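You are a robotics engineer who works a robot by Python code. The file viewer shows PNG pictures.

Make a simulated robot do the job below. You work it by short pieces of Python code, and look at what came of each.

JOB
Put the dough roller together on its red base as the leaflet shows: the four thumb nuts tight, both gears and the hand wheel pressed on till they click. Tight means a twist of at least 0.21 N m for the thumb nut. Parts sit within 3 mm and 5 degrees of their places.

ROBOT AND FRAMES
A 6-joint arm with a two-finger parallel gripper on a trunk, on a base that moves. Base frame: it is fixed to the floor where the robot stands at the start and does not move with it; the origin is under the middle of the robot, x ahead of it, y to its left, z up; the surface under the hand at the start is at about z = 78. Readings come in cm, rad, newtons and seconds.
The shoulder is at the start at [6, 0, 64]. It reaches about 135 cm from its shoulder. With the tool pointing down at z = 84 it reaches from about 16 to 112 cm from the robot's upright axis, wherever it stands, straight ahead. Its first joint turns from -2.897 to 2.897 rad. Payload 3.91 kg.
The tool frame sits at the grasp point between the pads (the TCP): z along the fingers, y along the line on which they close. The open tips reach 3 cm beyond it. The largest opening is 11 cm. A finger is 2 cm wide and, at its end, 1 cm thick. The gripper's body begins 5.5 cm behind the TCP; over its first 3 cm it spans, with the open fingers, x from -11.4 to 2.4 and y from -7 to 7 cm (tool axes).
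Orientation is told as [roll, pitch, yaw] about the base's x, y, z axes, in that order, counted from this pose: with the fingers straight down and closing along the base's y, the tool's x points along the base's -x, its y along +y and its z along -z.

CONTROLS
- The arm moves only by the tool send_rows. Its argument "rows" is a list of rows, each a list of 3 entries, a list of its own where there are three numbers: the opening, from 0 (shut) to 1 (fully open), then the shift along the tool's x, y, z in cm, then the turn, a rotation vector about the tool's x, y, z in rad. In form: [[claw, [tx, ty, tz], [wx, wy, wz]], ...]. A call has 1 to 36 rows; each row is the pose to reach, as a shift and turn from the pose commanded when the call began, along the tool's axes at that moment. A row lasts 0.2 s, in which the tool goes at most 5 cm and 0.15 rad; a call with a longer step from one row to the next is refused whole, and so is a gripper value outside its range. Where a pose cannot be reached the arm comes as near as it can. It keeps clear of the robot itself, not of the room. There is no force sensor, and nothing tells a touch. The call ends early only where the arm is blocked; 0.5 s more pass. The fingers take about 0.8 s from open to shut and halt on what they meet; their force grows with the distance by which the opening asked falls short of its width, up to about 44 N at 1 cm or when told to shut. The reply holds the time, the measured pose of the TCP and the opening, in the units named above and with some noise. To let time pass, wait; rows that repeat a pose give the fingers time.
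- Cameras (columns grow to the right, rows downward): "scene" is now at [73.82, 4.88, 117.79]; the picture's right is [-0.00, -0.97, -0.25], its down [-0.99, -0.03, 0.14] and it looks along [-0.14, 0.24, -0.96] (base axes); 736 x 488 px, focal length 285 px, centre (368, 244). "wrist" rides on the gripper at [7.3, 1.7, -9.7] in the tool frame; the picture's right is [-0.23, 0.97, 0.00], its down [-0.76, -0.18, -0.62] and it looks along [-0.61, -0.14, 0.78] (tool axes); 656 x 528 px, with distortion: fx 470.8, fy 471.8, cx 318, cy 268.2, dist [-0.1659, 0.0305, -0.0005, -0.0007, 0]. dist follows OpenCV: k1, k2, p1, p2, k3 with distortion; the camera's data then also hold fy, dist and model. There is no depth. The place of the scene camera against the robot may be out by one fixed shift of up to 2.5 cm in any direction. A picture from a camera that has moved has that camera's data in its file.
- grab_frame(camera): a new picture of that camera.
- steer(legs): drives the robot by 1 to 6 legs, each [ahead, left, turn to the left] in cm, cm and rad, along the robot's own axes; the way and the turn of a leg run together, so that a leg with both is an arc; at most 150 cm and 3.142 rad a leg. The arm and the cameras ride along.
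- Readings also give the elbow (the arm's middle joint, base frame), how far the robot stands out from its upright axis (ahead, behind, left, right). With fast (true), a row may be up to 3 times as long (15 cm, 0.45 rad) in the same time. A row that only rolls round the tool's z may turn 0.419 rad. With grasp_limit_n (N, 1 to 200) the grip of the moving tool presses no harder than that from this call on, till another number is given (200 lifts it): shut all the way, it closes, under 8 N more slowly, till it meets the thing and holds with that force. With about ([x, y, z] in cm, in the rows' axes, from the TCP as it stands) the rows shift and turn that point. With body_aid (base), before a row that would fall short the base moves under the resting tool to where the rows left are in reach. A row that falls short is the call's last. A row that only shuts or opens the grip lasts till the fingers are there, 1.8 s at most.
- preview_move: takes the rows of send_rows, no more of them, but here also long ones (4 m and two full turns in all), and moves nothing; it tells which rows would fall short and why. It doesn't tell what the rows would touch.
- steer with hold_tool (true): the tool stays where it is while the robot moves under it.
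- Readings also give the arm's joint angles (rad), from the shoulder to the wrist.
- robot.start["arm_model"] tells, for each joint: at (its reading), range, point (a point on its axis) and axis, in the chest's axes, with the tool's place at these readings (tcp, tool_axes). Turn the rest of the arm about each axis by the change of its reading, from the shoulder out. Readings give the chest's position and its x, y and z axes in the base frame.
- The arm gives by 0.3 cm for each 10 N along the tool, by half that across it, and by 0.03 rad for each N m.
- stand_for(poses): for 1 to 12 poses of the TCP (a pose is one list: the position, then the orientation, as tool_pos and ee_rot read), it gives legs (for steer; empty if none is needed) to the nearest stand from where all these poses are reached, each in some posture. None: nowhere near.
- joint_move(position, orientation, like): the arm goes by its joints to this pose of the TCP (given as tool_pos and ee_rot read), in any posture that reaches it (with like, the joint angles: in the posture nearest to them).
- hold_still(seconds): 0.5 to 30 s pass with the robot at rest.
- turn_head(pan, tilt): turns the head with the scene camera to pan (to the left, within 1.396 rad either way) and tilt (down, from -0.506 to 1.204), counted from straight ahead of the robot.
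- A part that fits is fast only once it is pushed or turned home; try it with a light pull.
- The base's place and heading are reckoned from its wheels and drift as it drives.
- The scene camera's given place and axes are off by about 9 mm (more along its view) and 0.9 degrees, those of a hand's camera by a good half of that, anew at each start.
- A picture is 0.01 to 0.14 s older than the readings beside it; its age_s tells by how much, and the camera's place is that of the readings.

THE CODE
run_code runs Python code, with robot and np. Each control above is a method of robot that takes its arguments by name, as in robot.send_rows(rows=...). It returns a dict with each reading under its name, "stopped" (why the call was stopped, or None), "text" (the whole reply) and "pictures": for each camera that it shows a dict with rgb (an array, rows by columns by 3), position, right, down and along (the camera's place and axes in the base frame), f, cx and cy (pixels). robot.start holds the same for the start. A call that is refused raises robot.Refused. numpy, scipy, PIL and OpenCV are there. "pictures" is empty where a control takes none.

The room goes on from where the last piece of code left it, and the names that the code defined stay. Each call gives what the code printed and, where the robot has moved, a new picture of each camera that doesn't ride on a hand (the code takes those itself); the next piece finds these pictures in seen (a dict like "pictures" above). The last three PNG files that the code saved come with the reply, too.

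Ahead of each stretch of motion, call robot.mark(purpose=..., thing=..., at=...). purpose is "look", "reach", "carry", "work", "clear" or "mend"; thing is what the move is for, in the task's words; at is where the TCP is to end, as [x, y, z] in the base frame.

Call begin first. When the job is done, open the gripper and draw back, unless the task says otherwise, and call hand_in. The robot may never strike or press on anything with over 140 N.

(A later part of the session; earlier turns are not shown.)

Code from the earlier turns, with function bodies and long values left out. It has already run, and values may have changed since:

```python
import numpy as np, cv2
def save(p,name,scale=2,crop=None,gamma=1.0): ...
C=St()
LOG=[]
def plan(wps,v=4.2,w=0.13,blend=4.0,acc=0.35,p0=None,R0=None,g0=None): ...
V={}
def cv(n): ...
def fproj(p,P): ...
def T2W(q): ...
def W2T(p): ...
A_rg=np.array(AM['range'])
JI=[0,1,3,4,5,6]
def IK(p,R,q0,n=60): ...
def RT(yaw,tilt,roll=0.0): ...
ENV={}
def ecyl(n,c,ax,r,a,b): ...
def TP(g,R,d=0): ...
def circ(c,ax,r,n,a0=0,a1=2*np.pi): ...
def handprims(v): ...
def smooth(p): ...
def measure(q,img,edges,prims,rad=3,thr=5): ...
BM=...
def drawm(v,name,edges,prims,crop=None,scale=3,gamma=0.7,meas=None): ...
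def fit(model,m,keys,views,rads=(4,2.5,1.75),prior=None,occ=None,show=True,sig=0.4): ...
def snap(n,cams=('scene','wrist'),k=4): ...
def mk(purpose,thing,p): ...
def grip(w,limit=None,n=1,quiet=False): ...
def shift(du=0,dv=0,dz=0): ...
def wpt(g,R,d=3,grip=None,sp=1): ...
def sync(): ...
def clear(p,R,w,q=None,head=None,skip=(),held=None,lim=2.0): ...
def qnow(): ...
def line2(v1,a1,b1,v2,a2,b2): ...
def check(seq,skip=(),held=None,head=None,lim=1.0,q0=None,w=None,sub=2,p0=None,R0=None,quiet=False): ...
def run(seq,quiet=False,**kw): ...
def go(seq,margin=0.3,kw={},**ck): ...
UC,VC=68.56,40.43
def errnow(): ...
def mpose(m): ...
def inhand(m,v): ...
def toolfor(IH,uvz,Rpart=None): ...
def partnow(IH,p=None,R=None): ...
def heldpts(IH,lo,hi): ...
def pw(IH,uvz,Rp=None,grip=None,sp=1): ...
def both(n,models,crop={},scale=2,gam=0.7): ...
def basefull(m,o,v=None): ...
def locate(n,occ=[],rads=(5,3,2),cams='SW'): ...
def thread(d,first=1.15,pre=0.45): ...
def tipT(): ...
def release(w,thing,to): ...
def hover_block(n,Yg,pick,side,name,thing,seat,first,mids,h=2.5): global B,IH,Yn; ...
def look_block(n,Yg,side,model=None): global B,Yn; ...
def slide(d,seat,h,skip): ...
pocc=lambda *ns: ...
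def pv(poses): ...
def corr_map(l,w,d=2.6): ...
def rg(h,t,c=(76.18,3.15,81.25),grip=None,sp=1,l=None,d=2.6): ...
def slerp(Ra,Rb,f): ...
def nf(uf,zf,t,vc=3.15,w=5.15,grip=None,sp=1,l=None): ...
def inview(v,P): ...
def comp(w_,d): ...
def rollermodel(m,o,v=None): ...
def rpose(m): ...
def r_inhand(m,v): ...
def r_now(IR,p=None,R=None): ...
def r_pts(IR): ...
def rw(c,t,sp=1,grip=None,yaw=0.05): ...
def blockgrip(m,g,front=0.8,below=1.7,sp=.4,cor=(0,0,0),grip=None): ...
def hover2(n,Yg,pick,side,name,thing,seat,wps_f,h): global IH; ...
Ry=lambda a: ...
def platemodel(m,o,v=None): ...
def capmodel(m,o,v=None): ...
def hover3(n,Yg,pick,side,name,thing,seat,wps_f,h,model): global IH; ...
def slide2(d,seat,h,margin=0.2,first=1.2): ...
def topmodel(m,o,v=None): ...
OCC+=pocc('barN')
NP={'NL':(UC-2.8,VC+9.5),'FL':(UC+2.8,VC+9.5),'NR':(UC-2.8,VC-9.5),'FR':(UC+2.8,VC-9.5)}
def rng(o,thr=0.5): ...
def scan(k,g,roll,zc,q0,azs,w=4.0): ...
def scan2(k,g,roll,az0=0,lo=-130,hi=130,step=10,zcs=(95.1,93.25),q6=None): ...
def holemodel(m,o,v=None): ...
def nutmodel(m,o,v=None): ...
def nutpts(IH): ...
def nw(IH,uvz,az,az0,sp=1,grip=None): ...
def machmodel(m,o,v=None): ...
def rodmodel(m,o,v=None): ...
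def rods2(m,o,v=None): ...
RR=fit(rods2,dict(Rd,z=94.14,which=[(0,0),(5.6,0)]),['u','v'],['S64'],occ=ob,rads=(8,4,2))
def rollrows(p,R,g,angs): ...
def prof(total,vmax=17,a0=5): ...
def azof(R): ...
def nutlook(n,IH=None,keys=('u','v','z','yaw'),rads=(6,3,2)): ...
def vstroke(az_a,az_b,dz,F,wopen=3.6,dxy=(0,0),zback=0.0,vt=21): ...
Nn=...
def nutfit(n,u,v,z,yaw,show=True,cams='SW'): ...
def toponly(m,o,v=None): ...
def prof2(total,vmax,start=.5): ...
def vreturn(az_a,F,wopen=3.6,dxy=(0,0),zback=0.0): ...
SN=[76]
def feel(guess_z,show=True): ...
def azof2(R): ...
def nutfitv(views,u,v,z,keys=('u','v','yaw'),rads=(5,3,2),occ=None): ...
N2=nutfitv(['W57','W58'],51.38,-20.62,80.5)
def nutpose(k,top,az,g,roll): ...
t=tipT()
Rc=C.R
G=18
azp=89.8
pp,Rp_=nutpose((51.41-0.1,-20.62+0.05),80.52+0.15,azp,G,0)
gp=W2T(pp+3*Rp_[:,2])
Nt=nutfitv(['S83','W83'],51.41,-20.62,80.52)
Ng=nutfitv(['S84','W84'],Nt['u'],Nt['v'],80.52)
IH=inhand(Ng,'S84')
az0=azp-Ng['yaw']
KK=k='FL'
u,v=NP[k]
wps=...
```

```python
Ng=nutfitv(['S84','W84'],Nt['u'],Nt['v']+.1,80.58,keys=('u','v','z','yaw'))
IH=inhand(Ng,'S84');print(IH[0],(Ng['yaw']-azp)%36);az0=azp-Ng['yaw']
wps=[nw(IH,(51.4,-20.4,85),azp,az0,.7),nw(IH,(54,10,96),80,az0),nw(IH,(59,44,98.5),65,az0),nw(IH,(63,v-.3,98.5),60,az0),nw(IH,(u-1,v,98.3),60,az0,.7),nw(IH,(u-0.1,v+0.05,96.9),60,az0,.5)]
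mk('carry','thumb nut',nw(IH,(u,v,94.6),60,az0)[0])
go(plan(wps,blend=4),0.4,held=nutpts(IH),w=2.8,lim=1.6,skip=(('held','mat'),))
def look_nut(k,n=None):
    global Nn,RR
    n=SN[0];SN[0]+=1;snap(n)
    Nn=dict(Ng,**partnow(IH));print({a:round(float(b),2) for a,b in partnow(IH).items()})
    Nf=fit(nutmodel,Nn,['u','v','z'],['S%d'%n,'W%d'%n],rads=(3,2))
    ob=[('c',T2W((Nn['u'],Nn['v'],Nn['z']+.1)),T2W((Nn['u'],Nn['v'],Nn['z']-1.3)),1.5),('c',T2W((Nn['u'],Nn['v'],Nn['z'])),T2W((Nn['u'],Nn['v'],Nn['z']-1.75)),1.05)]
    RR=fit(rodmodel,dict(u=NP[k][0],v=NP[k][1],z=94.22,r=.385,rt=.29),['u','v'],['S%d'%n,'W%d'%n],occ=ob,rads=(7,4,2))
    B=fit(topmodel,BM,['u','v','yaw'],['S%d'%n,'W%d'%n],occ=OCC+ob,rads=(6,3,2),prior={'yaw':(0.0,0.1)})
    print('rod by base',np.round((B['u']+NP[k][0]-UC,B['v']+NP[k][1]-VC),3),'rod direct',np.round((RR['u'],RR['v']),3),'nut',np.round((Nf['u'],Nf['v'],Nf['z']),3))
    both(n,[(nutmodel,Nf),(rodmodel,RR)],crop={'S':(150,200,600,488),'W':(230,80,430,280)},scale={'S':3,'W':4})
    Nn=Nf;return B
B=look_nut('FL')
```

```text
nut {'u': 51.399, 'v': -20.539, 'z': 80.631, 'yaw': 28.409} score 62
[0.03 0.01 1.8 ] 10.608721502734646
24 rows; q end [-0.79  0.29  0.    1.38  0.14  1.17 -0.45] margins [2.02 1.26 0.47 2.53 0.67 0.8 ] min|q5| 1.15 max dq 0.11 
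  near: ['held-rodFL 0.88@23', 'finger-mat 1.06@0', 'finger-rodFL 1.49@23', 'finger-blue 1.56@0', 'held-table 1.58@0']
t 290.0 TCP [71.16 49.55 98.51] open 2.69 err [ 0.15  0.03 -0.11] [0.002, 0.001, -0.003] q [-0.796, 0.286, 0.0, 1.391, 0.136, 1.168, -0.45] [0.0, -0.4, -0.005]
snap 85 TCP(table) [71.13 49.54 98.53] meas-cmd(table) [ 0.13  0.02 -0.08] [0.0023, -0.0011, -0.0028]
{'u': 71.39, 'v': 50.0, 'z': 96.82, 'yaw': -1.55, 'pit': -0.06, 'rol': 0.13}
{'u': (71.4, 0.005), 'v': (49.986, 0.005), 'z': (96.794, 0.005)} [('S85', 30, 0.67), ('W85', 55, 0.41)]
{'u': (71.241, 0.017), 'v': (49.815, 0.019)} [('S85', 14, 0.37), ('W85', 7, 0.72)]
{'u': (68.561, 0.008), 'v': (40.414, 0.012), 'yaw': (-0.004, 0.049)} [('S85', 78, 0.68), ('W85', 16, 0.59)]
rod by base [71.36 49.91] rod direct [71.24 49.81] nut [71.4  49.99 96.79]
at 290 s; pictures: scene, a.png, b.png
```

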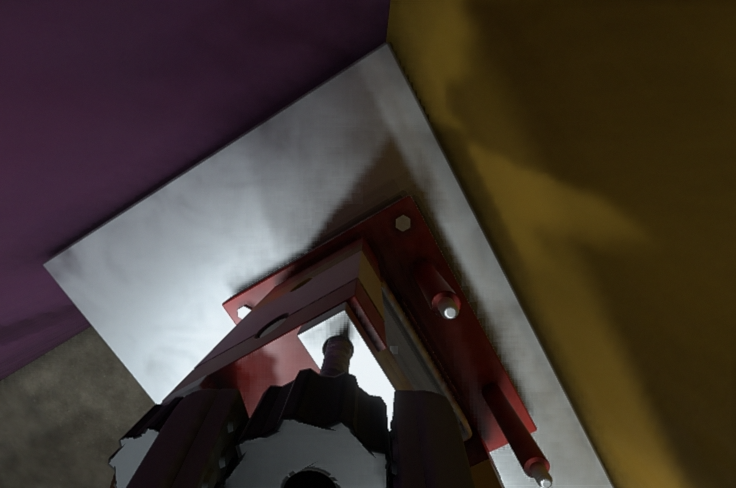

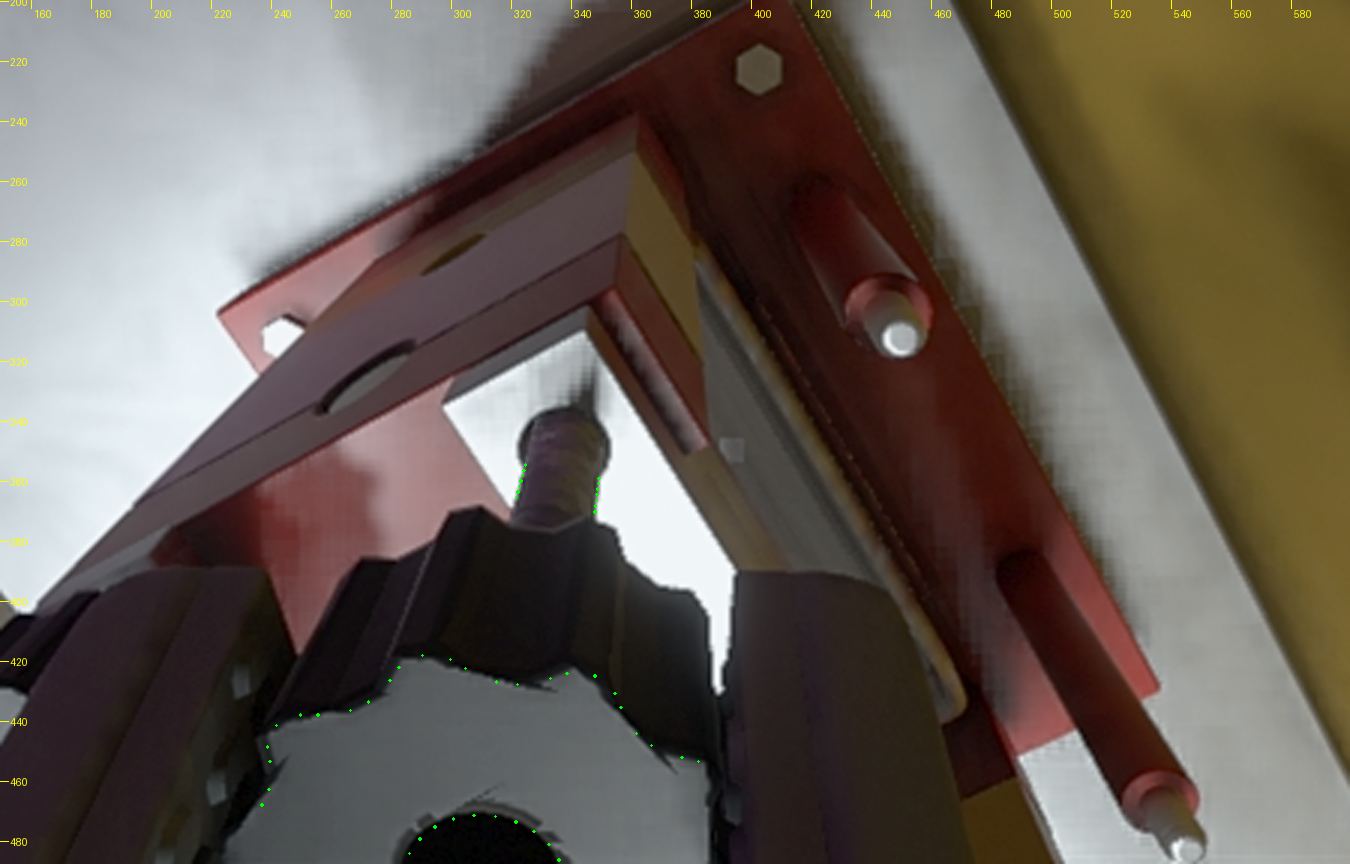

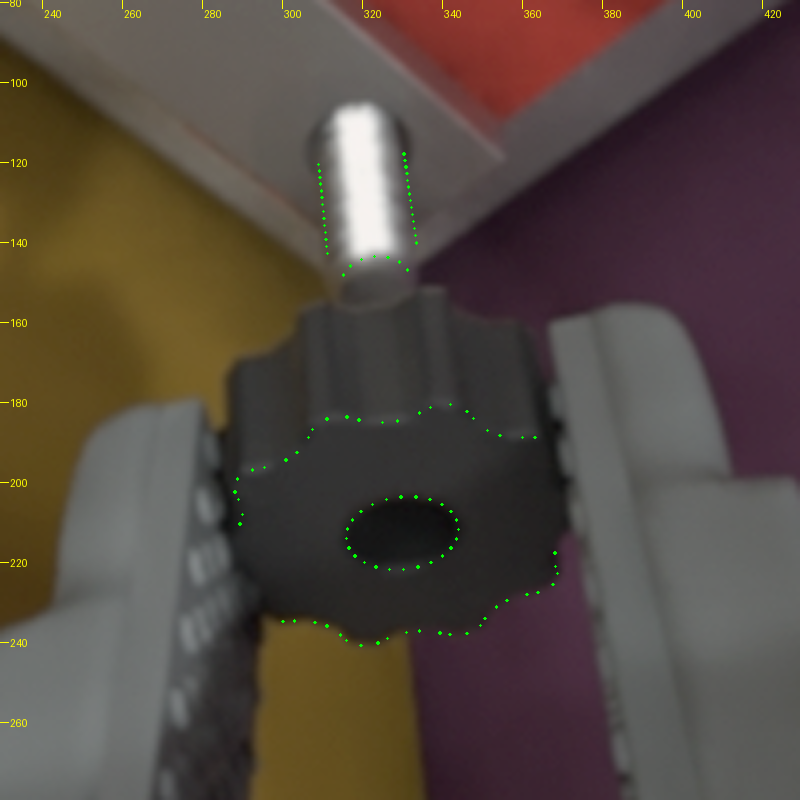

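```python
mk('work','thumb nut',C.p+[0,0,-2.7])
d=(-0.065,-0.045);p0=C.p.copy();z0=Nn['z']
run([(p0+T2W((d[0],d[1],-z)),C.R,C.g) for z in (0.2,0.5,0.8,1.05,1.3)])
e=errnow()
if e[2]<0.1:
    dz=z0-1.3-94.45
    run([(shift(0,0,-dz*f),C.R,C.g) for f in (.3,.65,.9,1)])
B=look_nut('FL')
```

```text
t 291.4 TCP [70.99 49.48 97.33] open 2.69 err [0.06 0.01 0.01] [0.002, 0.001, -0.003] q [-0.794, 0.284, 0.0, 1.414, 0.138, 1.147, -0.454] [0.0, -0.4, -0.005]
t 292.5 TCP [70.97 49.59 96.22] open 2.68 err [ 0.03  0.12 -0.05] [0.004, -0.001, 0.001] q [-0.794, 0.286, 0.0, 1.431, 0.14, 1.126, -0.457] [0.0, -0.4, -0.005]
snap 86 TCP(table) [71.02 49.5  96.28] meas-cmd(table) [0.08 0.03 0.  ] [0.0029, -0.0012, -0.0014]
{'u': 71.28, 'v': 49.97, 'z': 94.56, 'yaw': -1.47, 'pit': -0.07, 'rol': 0.17}
{'u': (71.294, 0.006), 'v': (49.985, 0.005), 'z': (94.51, 0.006)} [('S86', 25, 0.57), ('W86', 44, 0.51)]
{'u': (71.36, 1.0), 'v': (49.93, 1.0)} [('S86', 0, None), ('W86', 0, None)]
{'u': (68.502, 0.009), 'v': (40.446, 0.018), 'yaw': (0.036, 0.056)} [('S86', 57, 0.76), ('W86', 10, 0.49)]
rod by base [71.3  49.95] rod direct [71.36 49.93] nut [71.29 49.98 94.51]
at 292 s; pictures: scene, a.png, b.png
```

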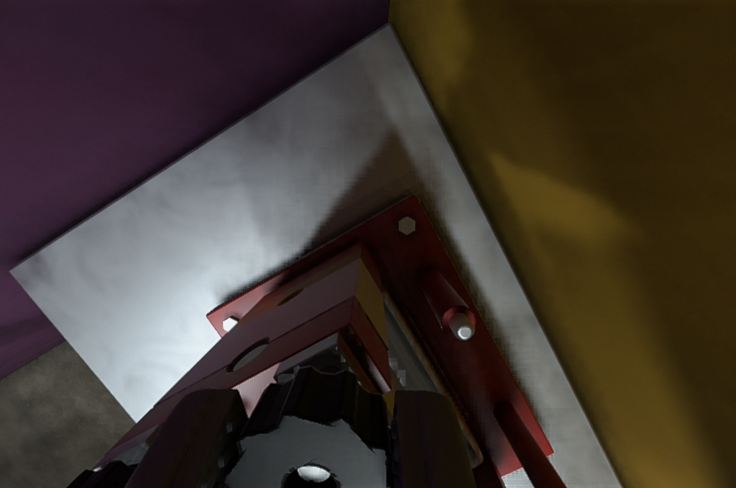

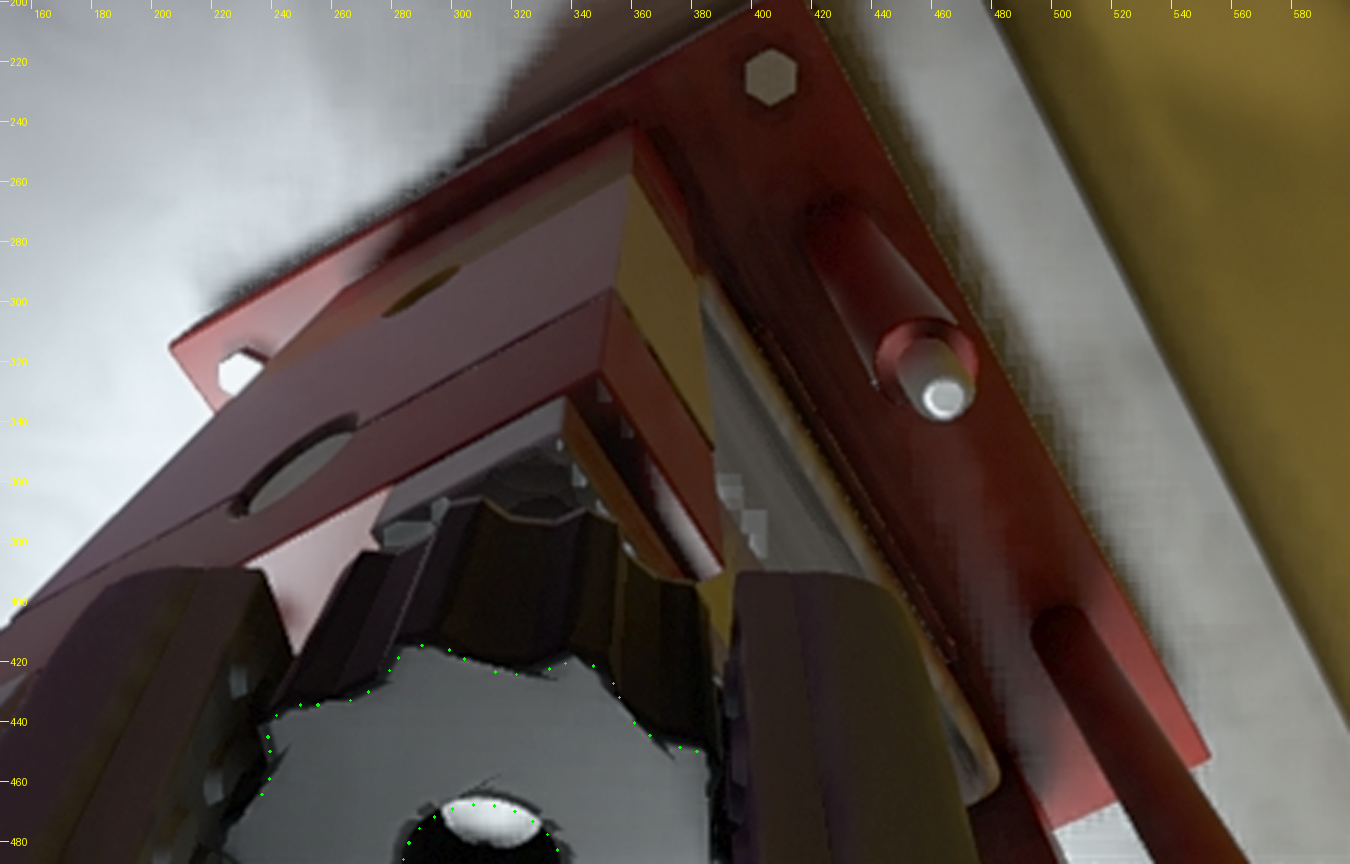

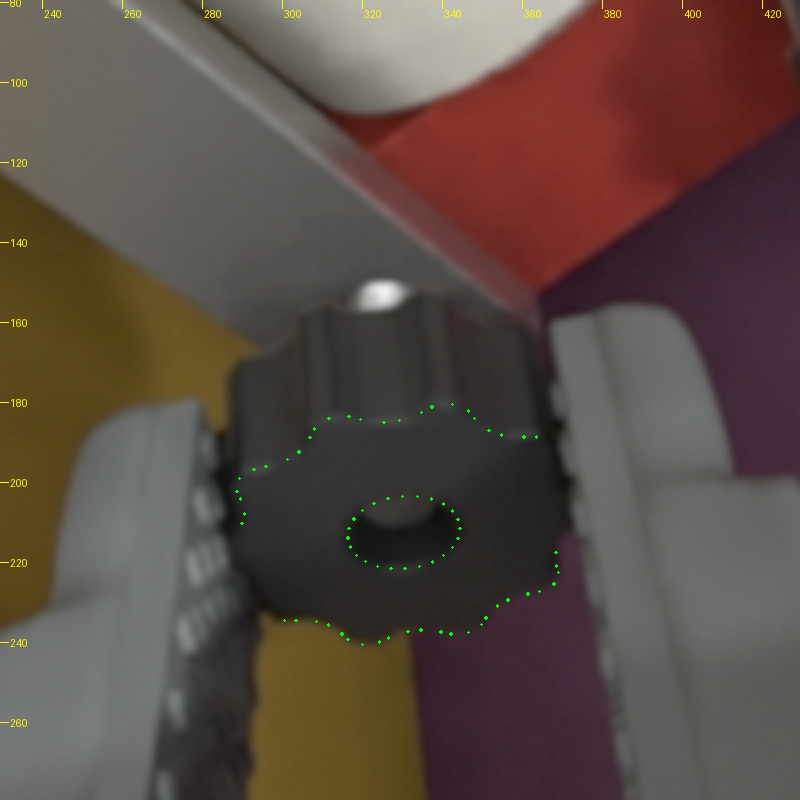

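```python
class S: pass
def spose(az,z,g): return (*toolfor(IH,(S.u,S.v,z),Ry(az-az0)),g)
def azrows(a,b,z0,z1,g,vmax=8.4,start=.5):
    A=prof2(b-a,vmax,start) ;return [spose(a+x,z0+(z1-z0)*x/(b-a),g) for x in A]
PITCH=0.125
def turn(to,extra=0.0,vmax=8.4,F=None,ck=True):
    z1=S.z-PITCH*(S.az-to)/360-extra
    seq=azrows(S.az,to,S.z-extra*0.7,z1,0,vmax)
    if ck:
        m=check(seq,w=2.7,lim=1.0,skip=S.skip,quiet=True,sub=1)
        if m<S.margin: print(C.worst);raise RuntimeError('clearance')
    run(seq,quiet=True,**({} if F is None else dict(grasp_limit_n=F)));S.tot+=S.az-to;S.az=to;S.z=z1
def back(to,F=15,w=3.6,dz=0.0,ck=True):
    g=w/11;seq=[(C.p,C.R,g)]+azrows(S.az,to,S.z,S.z+dz,g,8.5,.7)
    if ck:
        m=check(seq,lim=1.0,skip=S.skip,quiet=True,sub=1)
        if m<S.margin: print(C.worst);raise RuntimeError('clearance')
    seq+=[(seq[-1][0],seq[-1][1],0)]
    run(seq,quiet=True,grasp_limit_n=F);S.az=to;S.z+=dz
S.u,S.v,S.z,S.az,S.tot=71.24,49.94,partnow(IH,C.p,C.R)['z'],60,0;S.skip=('rodFL',);S.margin=0.25
print(partnow(IH,C.p,C.R))
print(check(azrows(60,-30,S.z,S.z,0)+azrows(-30,114,S.z,S.z,3.6/11),lim=1.5,skip=S.skip))
turn(-30,extra=0.15)
lag,m=feel(94.5)
back(114,dz=0.1);turn(-30,extra=0.1)
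lag,m=feel(94.45)
```

```text
{'u': np.float64(71.19499999999998), 'v': np.float64(49.93499999999998), 'z': np.float64(94.5557669032291), 'yaw': np.float64(-1.391278497265355), 'pit': np.float64(0.0), 'rol': np.float64(-1.3914926731402886e-15)}
32 rows; q end [-0.74  0.38  0.    1.3   0.32  1.41 -1.45] margins [1.96 1.67 1.13 2.54 0.59 1.55] min|q5| 1.10 max dq 0.18 
  near: ['finger-barF 0.66@0', 'finger-white 0.66@29', 'finger-nutNL 0.92@31', 'forearm-sheet1 1.03@31', 'finger-capL 1.23@23', 'forearm-sheet2 1.35@31']
0.66
n 87 t 295.5 az -29.8 open 2.67 lag 0.0030 err [0.05 0.04 0.23] nut (71.30 49.96 94.549) phase in hand 11.8
n 88 t 305.4 az -30.1 open 2.67 lag -0.0012 err [0.03 0.06 0.04] nut (71.25 49.99 94.432) phase in hand 12.1
at 305 s; pictures: scene
```

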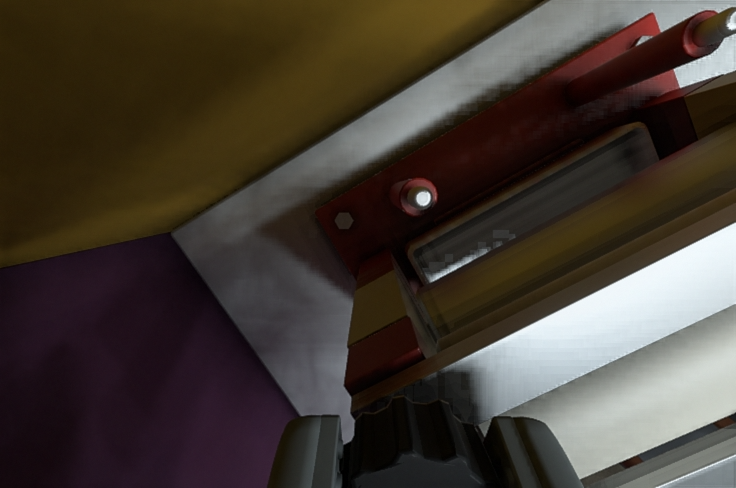

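```python
for i in range(7):
    back(114,dz=0.25 if i==0 else 0);turn(-30)
    lag,m=feel(94.43-0.05*(i+1));ph=(m['yaw']-azof2(C.mR))%36
    if lag>0.009 or abs(C.last['opening']-2.67)>0.03 or abs(ph-11.5)>3: break
print(S.tot,S.z)
```

```text
n 89 t 315.3 az -30.1 open 2.67 lag -0.0025 err [0.08 0.01 0.08] nut (71.30 49.93 94.498) phase in hand 12.0
n 90 t 325.3 az -30.2 open 2.67 lag -0.0041 err [0.09 0.07 0.03] nut (71.32 50.00 94.408) phase in hand 12.5
n 91 t 335.1 az -30.1 open 2.67 lag -0.0021 err [0.06 0.05 0.04] nut (71.28 49.98 94.310) phase in hand 12.8
n 92 t 344.9 az -30.1 open 2.67 lag -0.0029 err [0.04 0.1  0.05] nut (71.32 49.97 94.234) phase in hand 12.8
n 93 t 354.7 az -30.0 open 2.67 lag -0.0011 err [ 0.05 -0.01 -0.03] nut (71.27 49.94 94.199) phase in hand 11.9
n 94 t 364.6 az -30.0 open 2.67 lag -0.0010 err [ 0.07 -0.04  0.03] nut (71.27 49.92 94.186) phase in hand 12.3
n 95 t 374.8 az -30.1 open 2.67 lag -0.0016 err [0.06 0.03 0.03] nut (71.24 49.98 94.119) phase in hand 12.3
1242 94.22451690322912
at 375 s; pictures: scene
```

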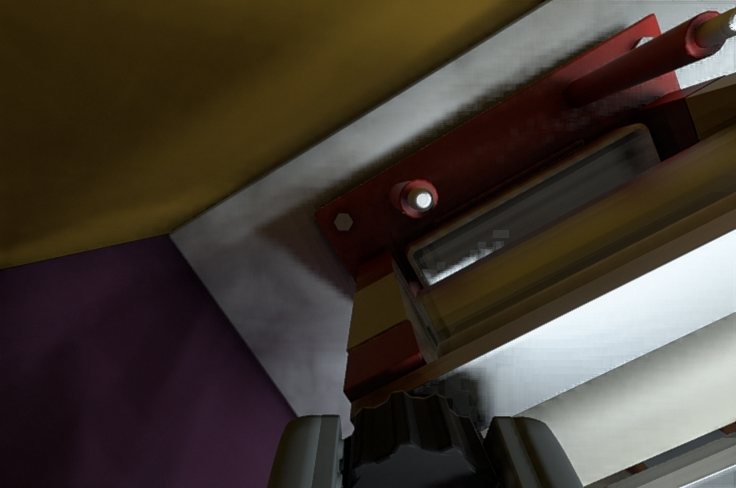

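```python
back(114);turn(-30)
lag,m=feel(94.1);ph=(m['yaw']-azof2(C.mR))%36
def tighten(first,lo,step=18,target=0.0135,zg=94.08):
    to=S.az-first
    while True:
        turn(max(to,lo),vmax=6);lag,m=feel(zg);ph=(m['yaw']-azof2(C.mR))%36;print('   tot',S.tot)
        if lag>=target: return 'tight'
        if abs(ph-11.8)>4: return 'slip'
        if S.az<=lo: return 'end'
        st=step if lag<0.0065 else float(np.clip((target+0.002-lag)/0.0005,4,step))
        to=S.az-st
if lag<0.009 and abs(ph-11.8)<3:
    back(114,F=32);print(tighten(45,-30))
```

```text
n 96 t 384.9 az -30.0 open 2.67 lag -0.0008 err [ 0.05 -0.03  0.06] nut (71.25 49.93 94.120) phase in hand 12.4
n 97 t 393.1 az 69.4 open 2.6 lag 0.0061 err [0.03 0.01 0.05] nut (71.33 49.93 94.061) phase in hand 12.5
   tot 1431
n 98 t 394.5 az 51.5 open 2.6 lag 0.0085 err [ 0.04 -0.02  0.02] nut (71.31 49.91 94.017) phase in hand 12.1
   tot 1449
n 99 t 395.9 az 37.6 open 2.6 lag 0.0111 err [0.11 0.   0.04] nut (71.32 49.91 94.066) phase in hand 10.5
   tot 1463.0786709692168
n 100 t 397.3 az 28.8 open 2.6 lag 0.0123 err [ 0.05 -0.02 -0.01] nut (71.28 49.92 94.008) phase in hand 15.8
   tot 1471.8758401456355
slip
at 397 s; pictures: scene
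```

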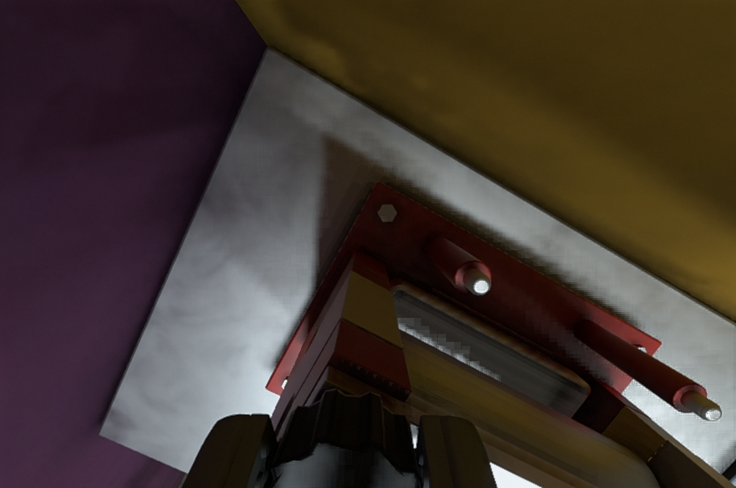

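```python
ims=[V['W%d'%n]['p']['rgb'][150:260,275:390] for n in (96,97,98,99,100)];save(np.hstack(ims),'a.png',3,gamma=.5)
for n in range(96,101):
    tp,tR,_,_=V['W%d'%n]['raw'];print(n,azof2(tR),azof2(V['W%d'%n]['tR']))
for r in LOG[-6:]: print(r['clock'],r['opening'],r['joint angles'])
print(IK(C.p,C.R,qnow())[0].tolist())
```

```text
96 -29.97648062470963 -30.03160111158234
97 69.36713774201544 69.36689999820987
98 51.50926041802538 51.50162826164578
99 37.6205848973638 37.573051603776506
100 28.814787092682565 28.847402244236164
384.9 2.67 [-0.909, 0.36, 0.0, 1.332, -0.314, 1.356, 1.321]
390.6 2.6 [-0.747, 0.375, 0.0, 1.311, 0.314, 1.4, -1.454]
393.1 2.6 [-0.784, 0.297, 0.0, 1.424, 0.183, 1.154, -0.646]
394.5 2.6 [-0.81, 0.283, 0.0, 1.443, 0.08, 1.103, -0.281]
395.9 2.6 [-0.831, 0.278, 0.0, 1.45, -0.012, 1.087, 0.012]
397.3 2.6 [-0.845, 0.279, 0.0, 1.447, -0.068, 1.094, 0.195]
[-0.8406112261258328, 0.28797985937139103, 0.0, 1.441860074892895, -0.06826617892778336, 1.0998542508131002, 0.20734440729323908]
at 397 s; pictures: a.png
```

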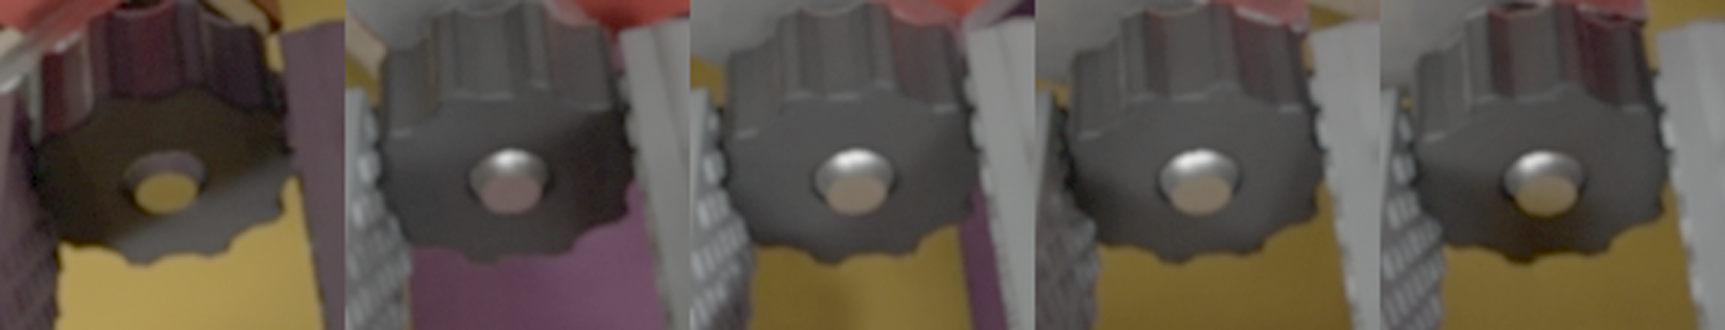

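```python
def tighten(first,lo,step=22,target=0.0145,zg=94.08,slope=0.0002):
    to=S.az-first
    while True:
        turn(max(to,lo),vmax=6);lag,m=feel(zg);print('   tot',round(S.tot))
        if lag>=target: return 'tight'
        if C.last['opening']>2.645: return 'slip'
        if S.az<=lo: return 'end'
        to=S.az-float(np.clip((target+0.0012-lag)/slope,6,step))
print(tighten(12,-5))
```

```text
n 101 t 398.4 az 17.0 open 2.65 lag 0.0153 err [ 0.01 -0.03 -0.03] nut (71.30 49.94 93.990) phase in hand 18.5
   tot 1484
tight
at 398 s; pictures: scene
```

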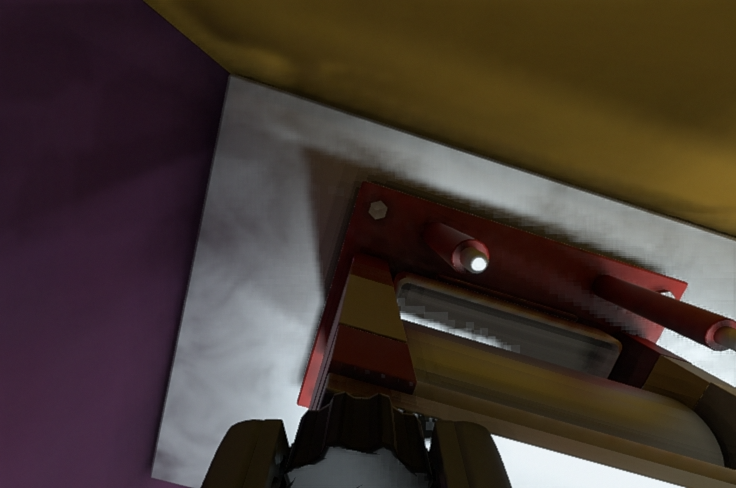

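```python
ecyl('nutFL',NP['FL'],2,1.46,92.3,94.1)
OCC.append(('c',T2W((*NP['FL'],92.3)),T2W((*NP['FL'],94.15)),1.5))
def scan3(k,g,roll,tops,azs,head=None,w=3.6,az0=0):
    q0=np.array([-.7,0,0,1.9,-.6,.7,(0.9 if roll==0 else -2.2)]);out={}
    for top in tops:
        for side in ([a for a in azs if a>=az0],[a for a in azs if a<az0][::-1]):
            q=q0.copy()
            for az in side:
                p,R=nutpose(k,top,az,g,roll);q,e=IK(p,R,q)
                cl=clear(p,R,w,q,head,('rod'+k,('finger','barN'),('finger','barF'),('finger','capL'),('finger','capR'),('finger','white')),None,1.5)
                kk=min(cl,key=cl.get) if cl else None;c=cl[kk] if kk else 1.5
                m=np.minimum(q-A_rg[:,0],A_rg[:,1]-q)[JI].min()
                if m<0.08 or e>0.01: c,kk=-9,('joint','')
                if az not in out or c<out[az][0]: out[az]=(c,kk,q.copy())
    return out
def show3(o): return ' '.join('%d:%.1f%s'%(a,o[a][0],'' if o[a][0]>=.5 else '('+o[a][1][0][:3]+'-'+o[a][1][1][:4]+')') for a in sorted(o))
for g in (60,64,68,72,76):
    print('roll0',g,show3(scan3('FR',g,0,(94.6,94.1),range(-50,91,10))))
for g in (50,55,60,65):
    print('roll180',g,show3(scan3('FR',g,180,(94.6,94.1),range(-60,61,10))))
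```

```text
roll0 60 -50:-0.7(hea-ledg) -40:-0.1(hea-ledg) -30:0.4(hea-ledg) -20:1.0 -10:1.5 0:1.5 10:1.5 20:1.0 30:0.4(hea-ledg) 40:-0.1(hea-ledg) 50:-0.7(hea-ledg) 60:-1.0(hea-ledg) 70:-1.0(hea-ledg) 80:-1.5(hea-shee) 90:-2.2(for-ledg)
roll0 64 -50:-0.3(cam-barN) -40:0.6 -30:0.8 -20:0.9 -10:1.2 0:1.5 10:1.2 20:0.9 30:0.8 40:0.6 50:-0.1(hea-ledg) 60:-0.9(hea-ledg) 70:-1.0(hea-ledg) 80:-1.4(hea-shee) 90:-1.4(hea-shee)
roll0 68 -50:-0.3(cam-barN) -40:0.3(fin-rodN) -30:0.5(fin-rodN) -20:0.6 -10:0.9 0:1.5 10:0.9 20:0.6 30:-9.0(joi-) 40:-9.0(joi-) 50:-9.0(joi-) 60:-9.0(joi-) 70:-9.0(joi-) 80:-9.0(joi-) 90:-9.0(joi-)
roll0 72 -50:-0.3(cam-barN) -40:0.0(fin-rodN) -30:0.1(fin-rodN) -20:0.2(fin-rodN) -10:0.6 0:1.5 10:0.6 20:0.2(fin-rodN) 30:-9.0(joi-) 40:-9.0(joi-) 50:-9.0(joi-) 60:-9.0(joi-) 70:-9.0(joi-) 80:-9.0(joi-) 90:-9.0(joi-)
roll0 76 -50:-0.2(cam-barN) -40:-0.1(fin-rodN) -30:-0.2(fin-rodN) -20:-0.1(fin-rodN) -10:0.4(fin-rodN) 0:1.4 10:0.4(fin-rodN) 20:-0.1(fin-rodN) 30:-9.0(joi-) 40:-9.0(joi-) 50:-9.0(joi-) 60:-9.0(joi-) 70:-9.0(joi-) 80:-9.0(joi-) 90:-9.0(joi-)
roll180 50 -60:-0.9(hea-whit) -50:-0.5(hea-whit) -40:-0.3(hea-barN) -30:0.1(hea-barN) -20:1.3 -10:1.5 0:1.5 10:1.4 20:0.8 30:-9.0(joi-) 40:-9.0(joi-) 50:-9.0(joi-) 60:-9.0(joi-)
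roll180 55 -60:-1.7(hea-whit) -50:-1.2(hea-whit) -40:-0.3(hea-barN) -30:-0.0(hea-barN) -20:1.0 -10:1.5 0:1.5 10:1.5 20:1.5 30:-9.0(joi-) 40:-9.0(joi-) 50:-9.0(joi-) 60:-9.0(joi-)
roll180 60 -60:-2.3(hea-whit) -50:-1.5(hea-whit) -40:-0.2(hea-barN) -30:-0.2(hea-barN) -20:0.9 -10:1.5 0:1.5 10:1.5 20:1.3 30:-9.0(joi-) 40:-9.0(joi-) 50:-9.0(joi-) 60:-9.0(joi-)
roll180 65 -60:-2.4(hea-whit) -50:-1.8(hea-whit) -40:-0.4(hea-whit) -30:-0.1(hea-barN) -20:0.7 -10:1.1 0:1.5 10:1.1 20:0.9 30:0.7 40:0.5(fin-rodN) 50:0.7 60:0.1(cam-ledg)
at 398 s; pictures: none, as the robot has not moved
```

```python
for g in (62,63,64):
    o=scan3('FR',g,0,(94.6,),range(-40,45,8));print(g)
    for a in sorted(o): print('  ',a,round(o[a][0],2),o[a][1],np.round(o[a][2],2))
N3=nutfitv(['S0','S1','S2','S4'],52.01,-27.39,80.52,rads=(3,2));N4=nutfitv(['S0','S1','S2','S4'],51.38,-31.03,80.52,rads=(3,2))
N3b=nutfitv(['W83','W84'],52.01,-27.39,80.52)
for az in (50,60,70,80):
    p,R=nutpose((51.38,-31.03),80.55,az,64,0);q,e=IK(p,R,[.8,.2,0,1.8,.8,1.6,-2]);print(az,np.round(q,2),round(e,2),clear(p,R,3.7,q,lim=1.5))
save(V['S4']['p'],'a.png',2);save(V['S0']['p'],'b.png',2)
```

```text
62
   -40 0.15 ('head', 'ledge') [-0.89  0.17  0.    1.78 -1.15  1.27  1.86]
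   -32 0.72 ('head', 'ledge') [-0.88  0.13  0.    1.84 -1.19  1.14  1.81]
   -24 1.2 ('head', 'ledge') [-0.86  0.09  0.    1.89 -1.23  1.    1.76]
   -16 1.5 None [-0.84  0.05  0.    1.93 -1.27  0.86  1.71]
   -8 1.5 None [-0.81  0.02  0.    1.97 -1.3   0.71  1.65]
   0 1.5 None [-0.77 -0.01  0.    2.   -1.31  0.55  1.59]
   8 1.5 None [-0.73 -0.04  0.    2.03 -1.3   0.39  1.49]
   16 1.5 None [-0.68 -0.05  0.    2.04 -1.22  0.22  1.32]
   24 1.2 ('head', 'ledge') [-0.63 -0.06  0.    2.05 -0.55  0.08  0.57]
   32 0.72 ('head', 'ledge') [-0.58 -0.06  0.    2.05  1.06  0.15 -1.13]
   40 0.15 ('head', 'ledge') [-0.53 -0.04  0.    2.04  1.28  0.31 -1.43]
63
   -40 0.36 ('head', 'ledge') [-0.89  0.18  0.    1.79 -1.17  1.27  1.87]
   -32 0.93 ('head', 'ledge') [-0.88  0.13  0.    1.84 -1.22  1.14  1.83]
   -24 1.42 ('finger', 'rodNR') [-0.87  0.09  0.    1.89 -1.26  1.01  1.78]
   -16 1.5 None [-0.84  0.05  0.    1.94 -1.3   0.86  1.74]
   -8 1.5 None [-0.81  0.02  0.    1.98 -1.33  0.71  1.69]
   0 1.5 None [-0.77 -0.01  0.    2.01 -1.36  0.55  1.63]
   8 1.5 None [-0.73 -0.04  0.    2.04 -1.37  0.39  1.55]
   16 1.5 None [-0.68 -0.05  0.    2.05 -1.32  0.22  1.43]
   24 1.42 ('finger', 'rodNR') [-0.63 -0.06  0.    2.06 -0.77  0.06  0.79]
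   32 0.93 ('head', 'ledge') [-0.58 -0.06  0.    2.06 -1.92 -0.14  1.85]
   40 0.36 ('head', 'ledge') [-0.53 -0.05  0.    2.04 -1.78 -0.31  1.64]
64
   -40 0.57 ('head', 'ledge') [-0.89  0.18  0.    1.79 -1.19  1.28  1.88]
   -32 1.14 ('head', 'ledge') [-0.89  0.13  0.    1.85 -1.24  1.15  1.84]
   -24 1.34 ('finger', 'rodNR') [-0.87  0.09  0.    1.9  -1.28  1.01  1.8 ]
   -16 1.47 ('finger', 'rodNR') [-0.85  0.05  0.    1.95 -1.32  0.86  1.76]
   -8 1.5 None [-0.81  0.02  0.    1.99 -1.36  0.71  1.72]
   0 1.5 None [-0.78 -0.01  0.    2.02 -1.4   0.55  1.67]
   8 1.5 None [-0.73 -0.04  0.    2.04 -1.43  0.39  1.62]
   16 1.47 ('finger', 'rodNR') [-0.68 -0.05  0.    2.06 -1.43  0.22  1.54]
   24 1.34 ('finger', 'rodNR') [-0.63 -0.06  0.    2.07 -1.16  0.05  1.18]
   32 1.14 ('head', 'ledge') [-0.58 -0.06  0.    2.06 -1.74 -0.13  1.68]
   40 0.57 ('head', 'ledge') [-0.52 -0.05  0.    2.05 -1.7  -0.3   1.56]
nut {'u': 52.03, 'v': -27.261, 'z': 80.52, 'yaw': 1.589} score 332
nut {'u': 51.392, 'v': -30.905, 'z': 80.52, 'yaw': 28.545} score 325
nut {'u': 52.053, 'v': -27.298, 'z': 80.52, 'yaw': 2.14} score 52
50 [ 0.79  0.11  0.    2.16  1.07  1.46 -2.3 ] 0.0 {('finger', 'table'): 1.15, ('finger', 'mat'): 0.4, ('finger', 'n3'): 0.52, ('finger', 'n4'): 0.39}
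60 [ 0.77  0.16  0.    2.1   0.97  1.57 -2.35] 0.0 {('finger', 'table'): 1.15, ('finger', 'mat'): 0.4, ('finger', 'n3'): 0.85, ('finger', 'n4'): 0.39}
70 [ 0.74  0.21  0.    2.04  0.87  1.67 -2.41] 0.0 {('finger', 'table'): 1.15, ('finger', 'mat'): 0.4, ('finger', 'n3'): 1.19, ('finger', 'n4'): 0.39}
80 [ 0.71  0.25  0.    1.98  0.78  1.76 -2.48] 0.0 {('finger', 'table'): 1.15, ('finger', 'mat'): 0.4, ('finger', 'n4'): 0.39}
at 398 s; pictures: a.png, b.png
```

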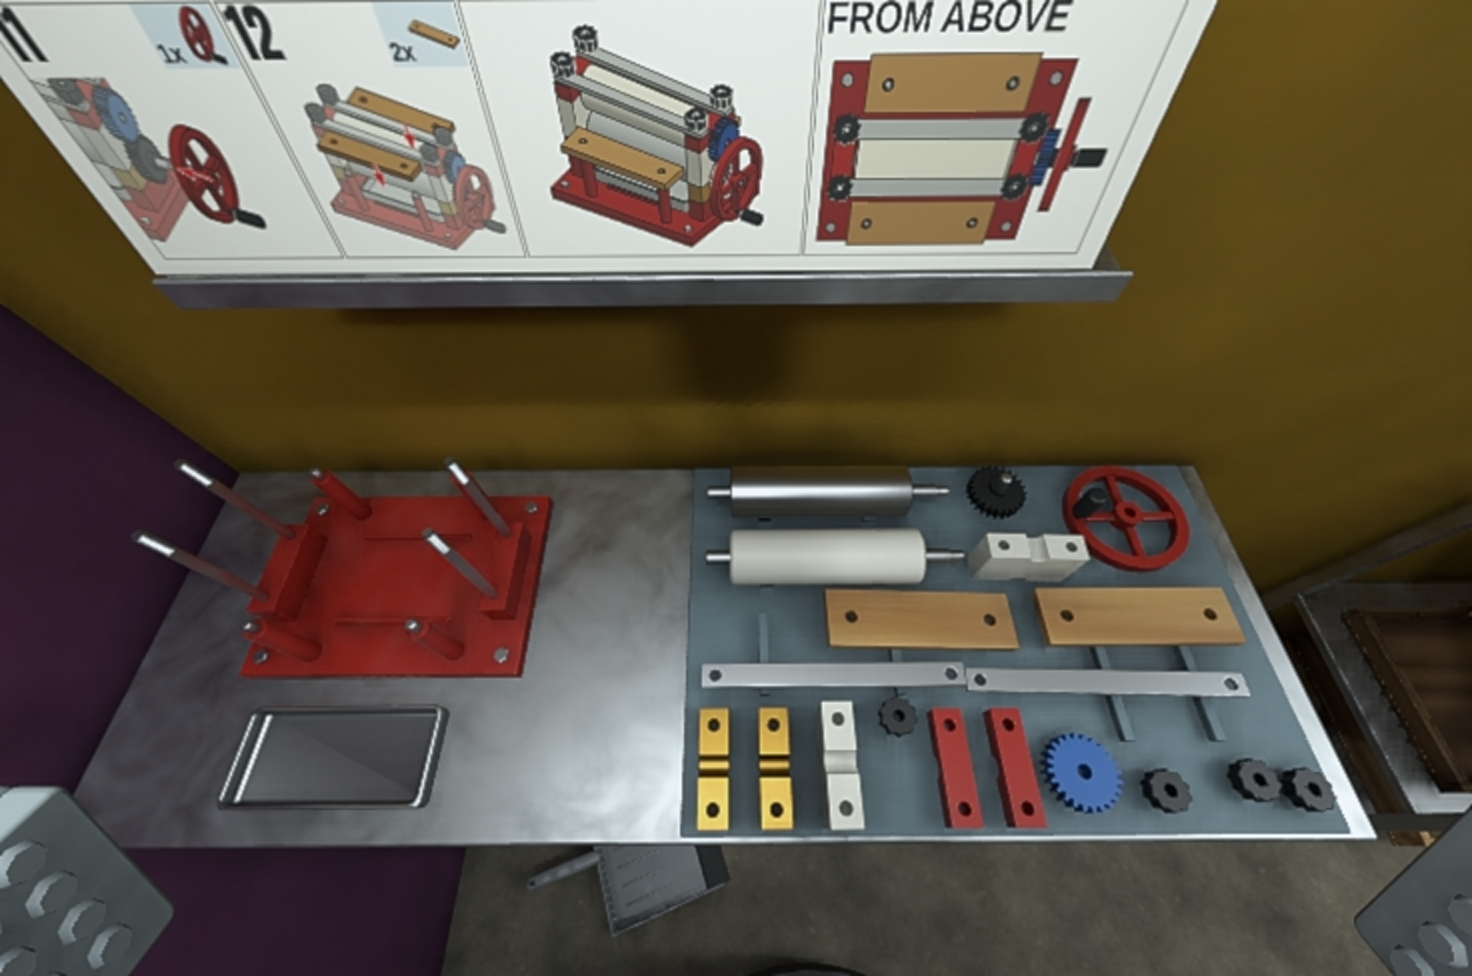

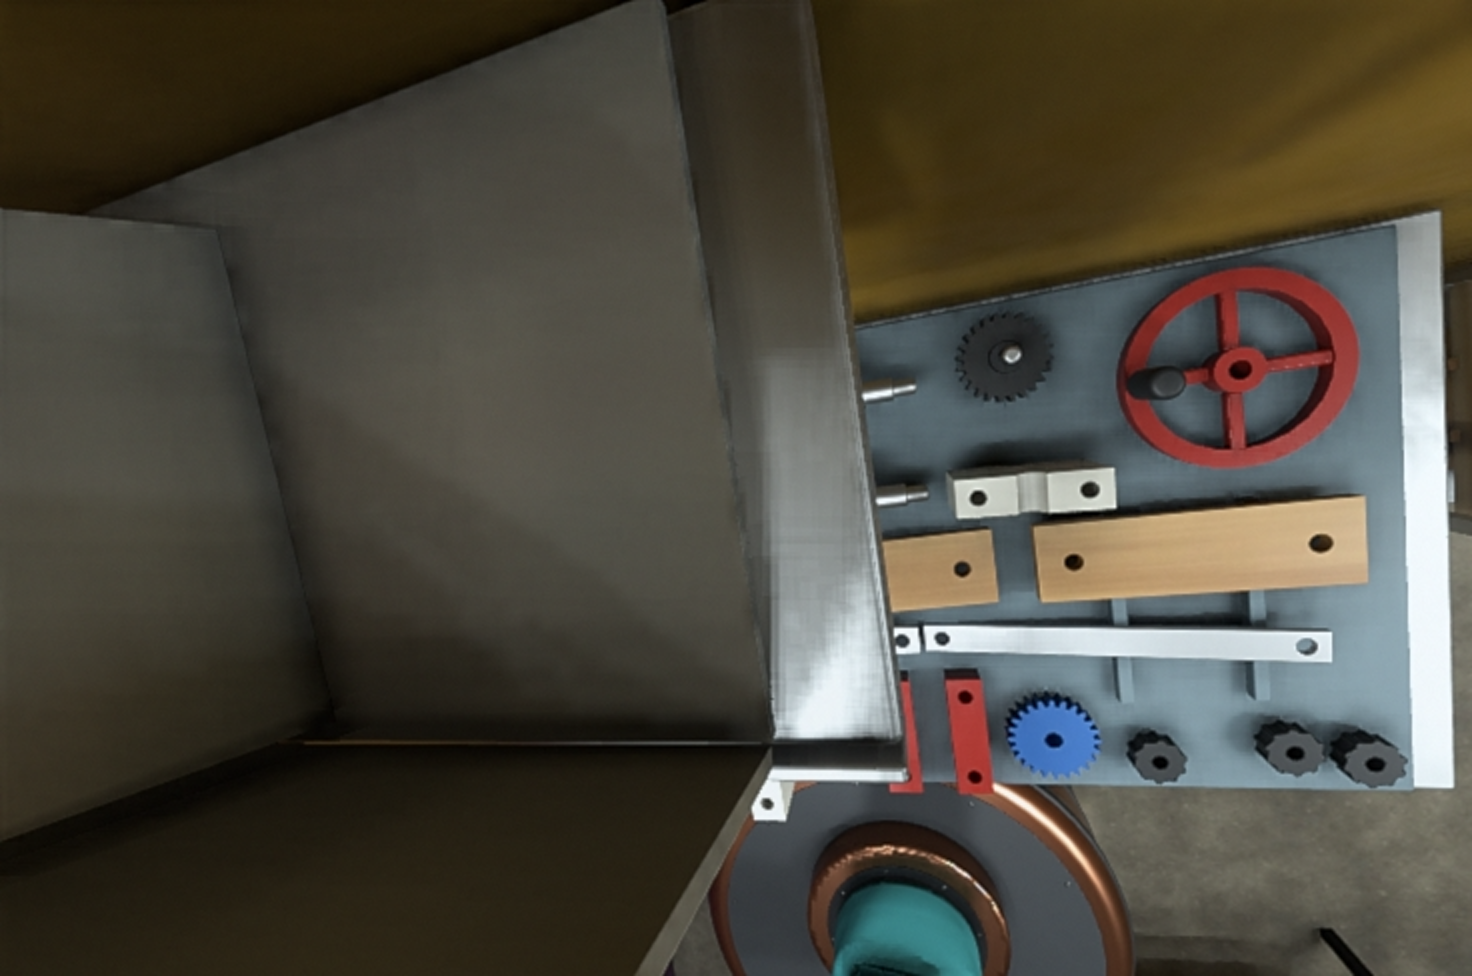

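```python
save(V['S1']['p'],'a.png',2,gamma=.6)
names=[v for v in V if v[0]=='W']
for v in V:
    r=inview(v,[T2W((45,-45,80)),T2W((40,-48,90))])
    if any(r): print(v,r,np.round(W2T(cv(v)['position']),1))
save(V['S2']['p'],'b.png',2,gamma=.6)
```

```text
S1 [(693, 235, 38.6), None] [ 70.5  -8.4 118. ]
at 398 s; pictures: a.png, b.png
```

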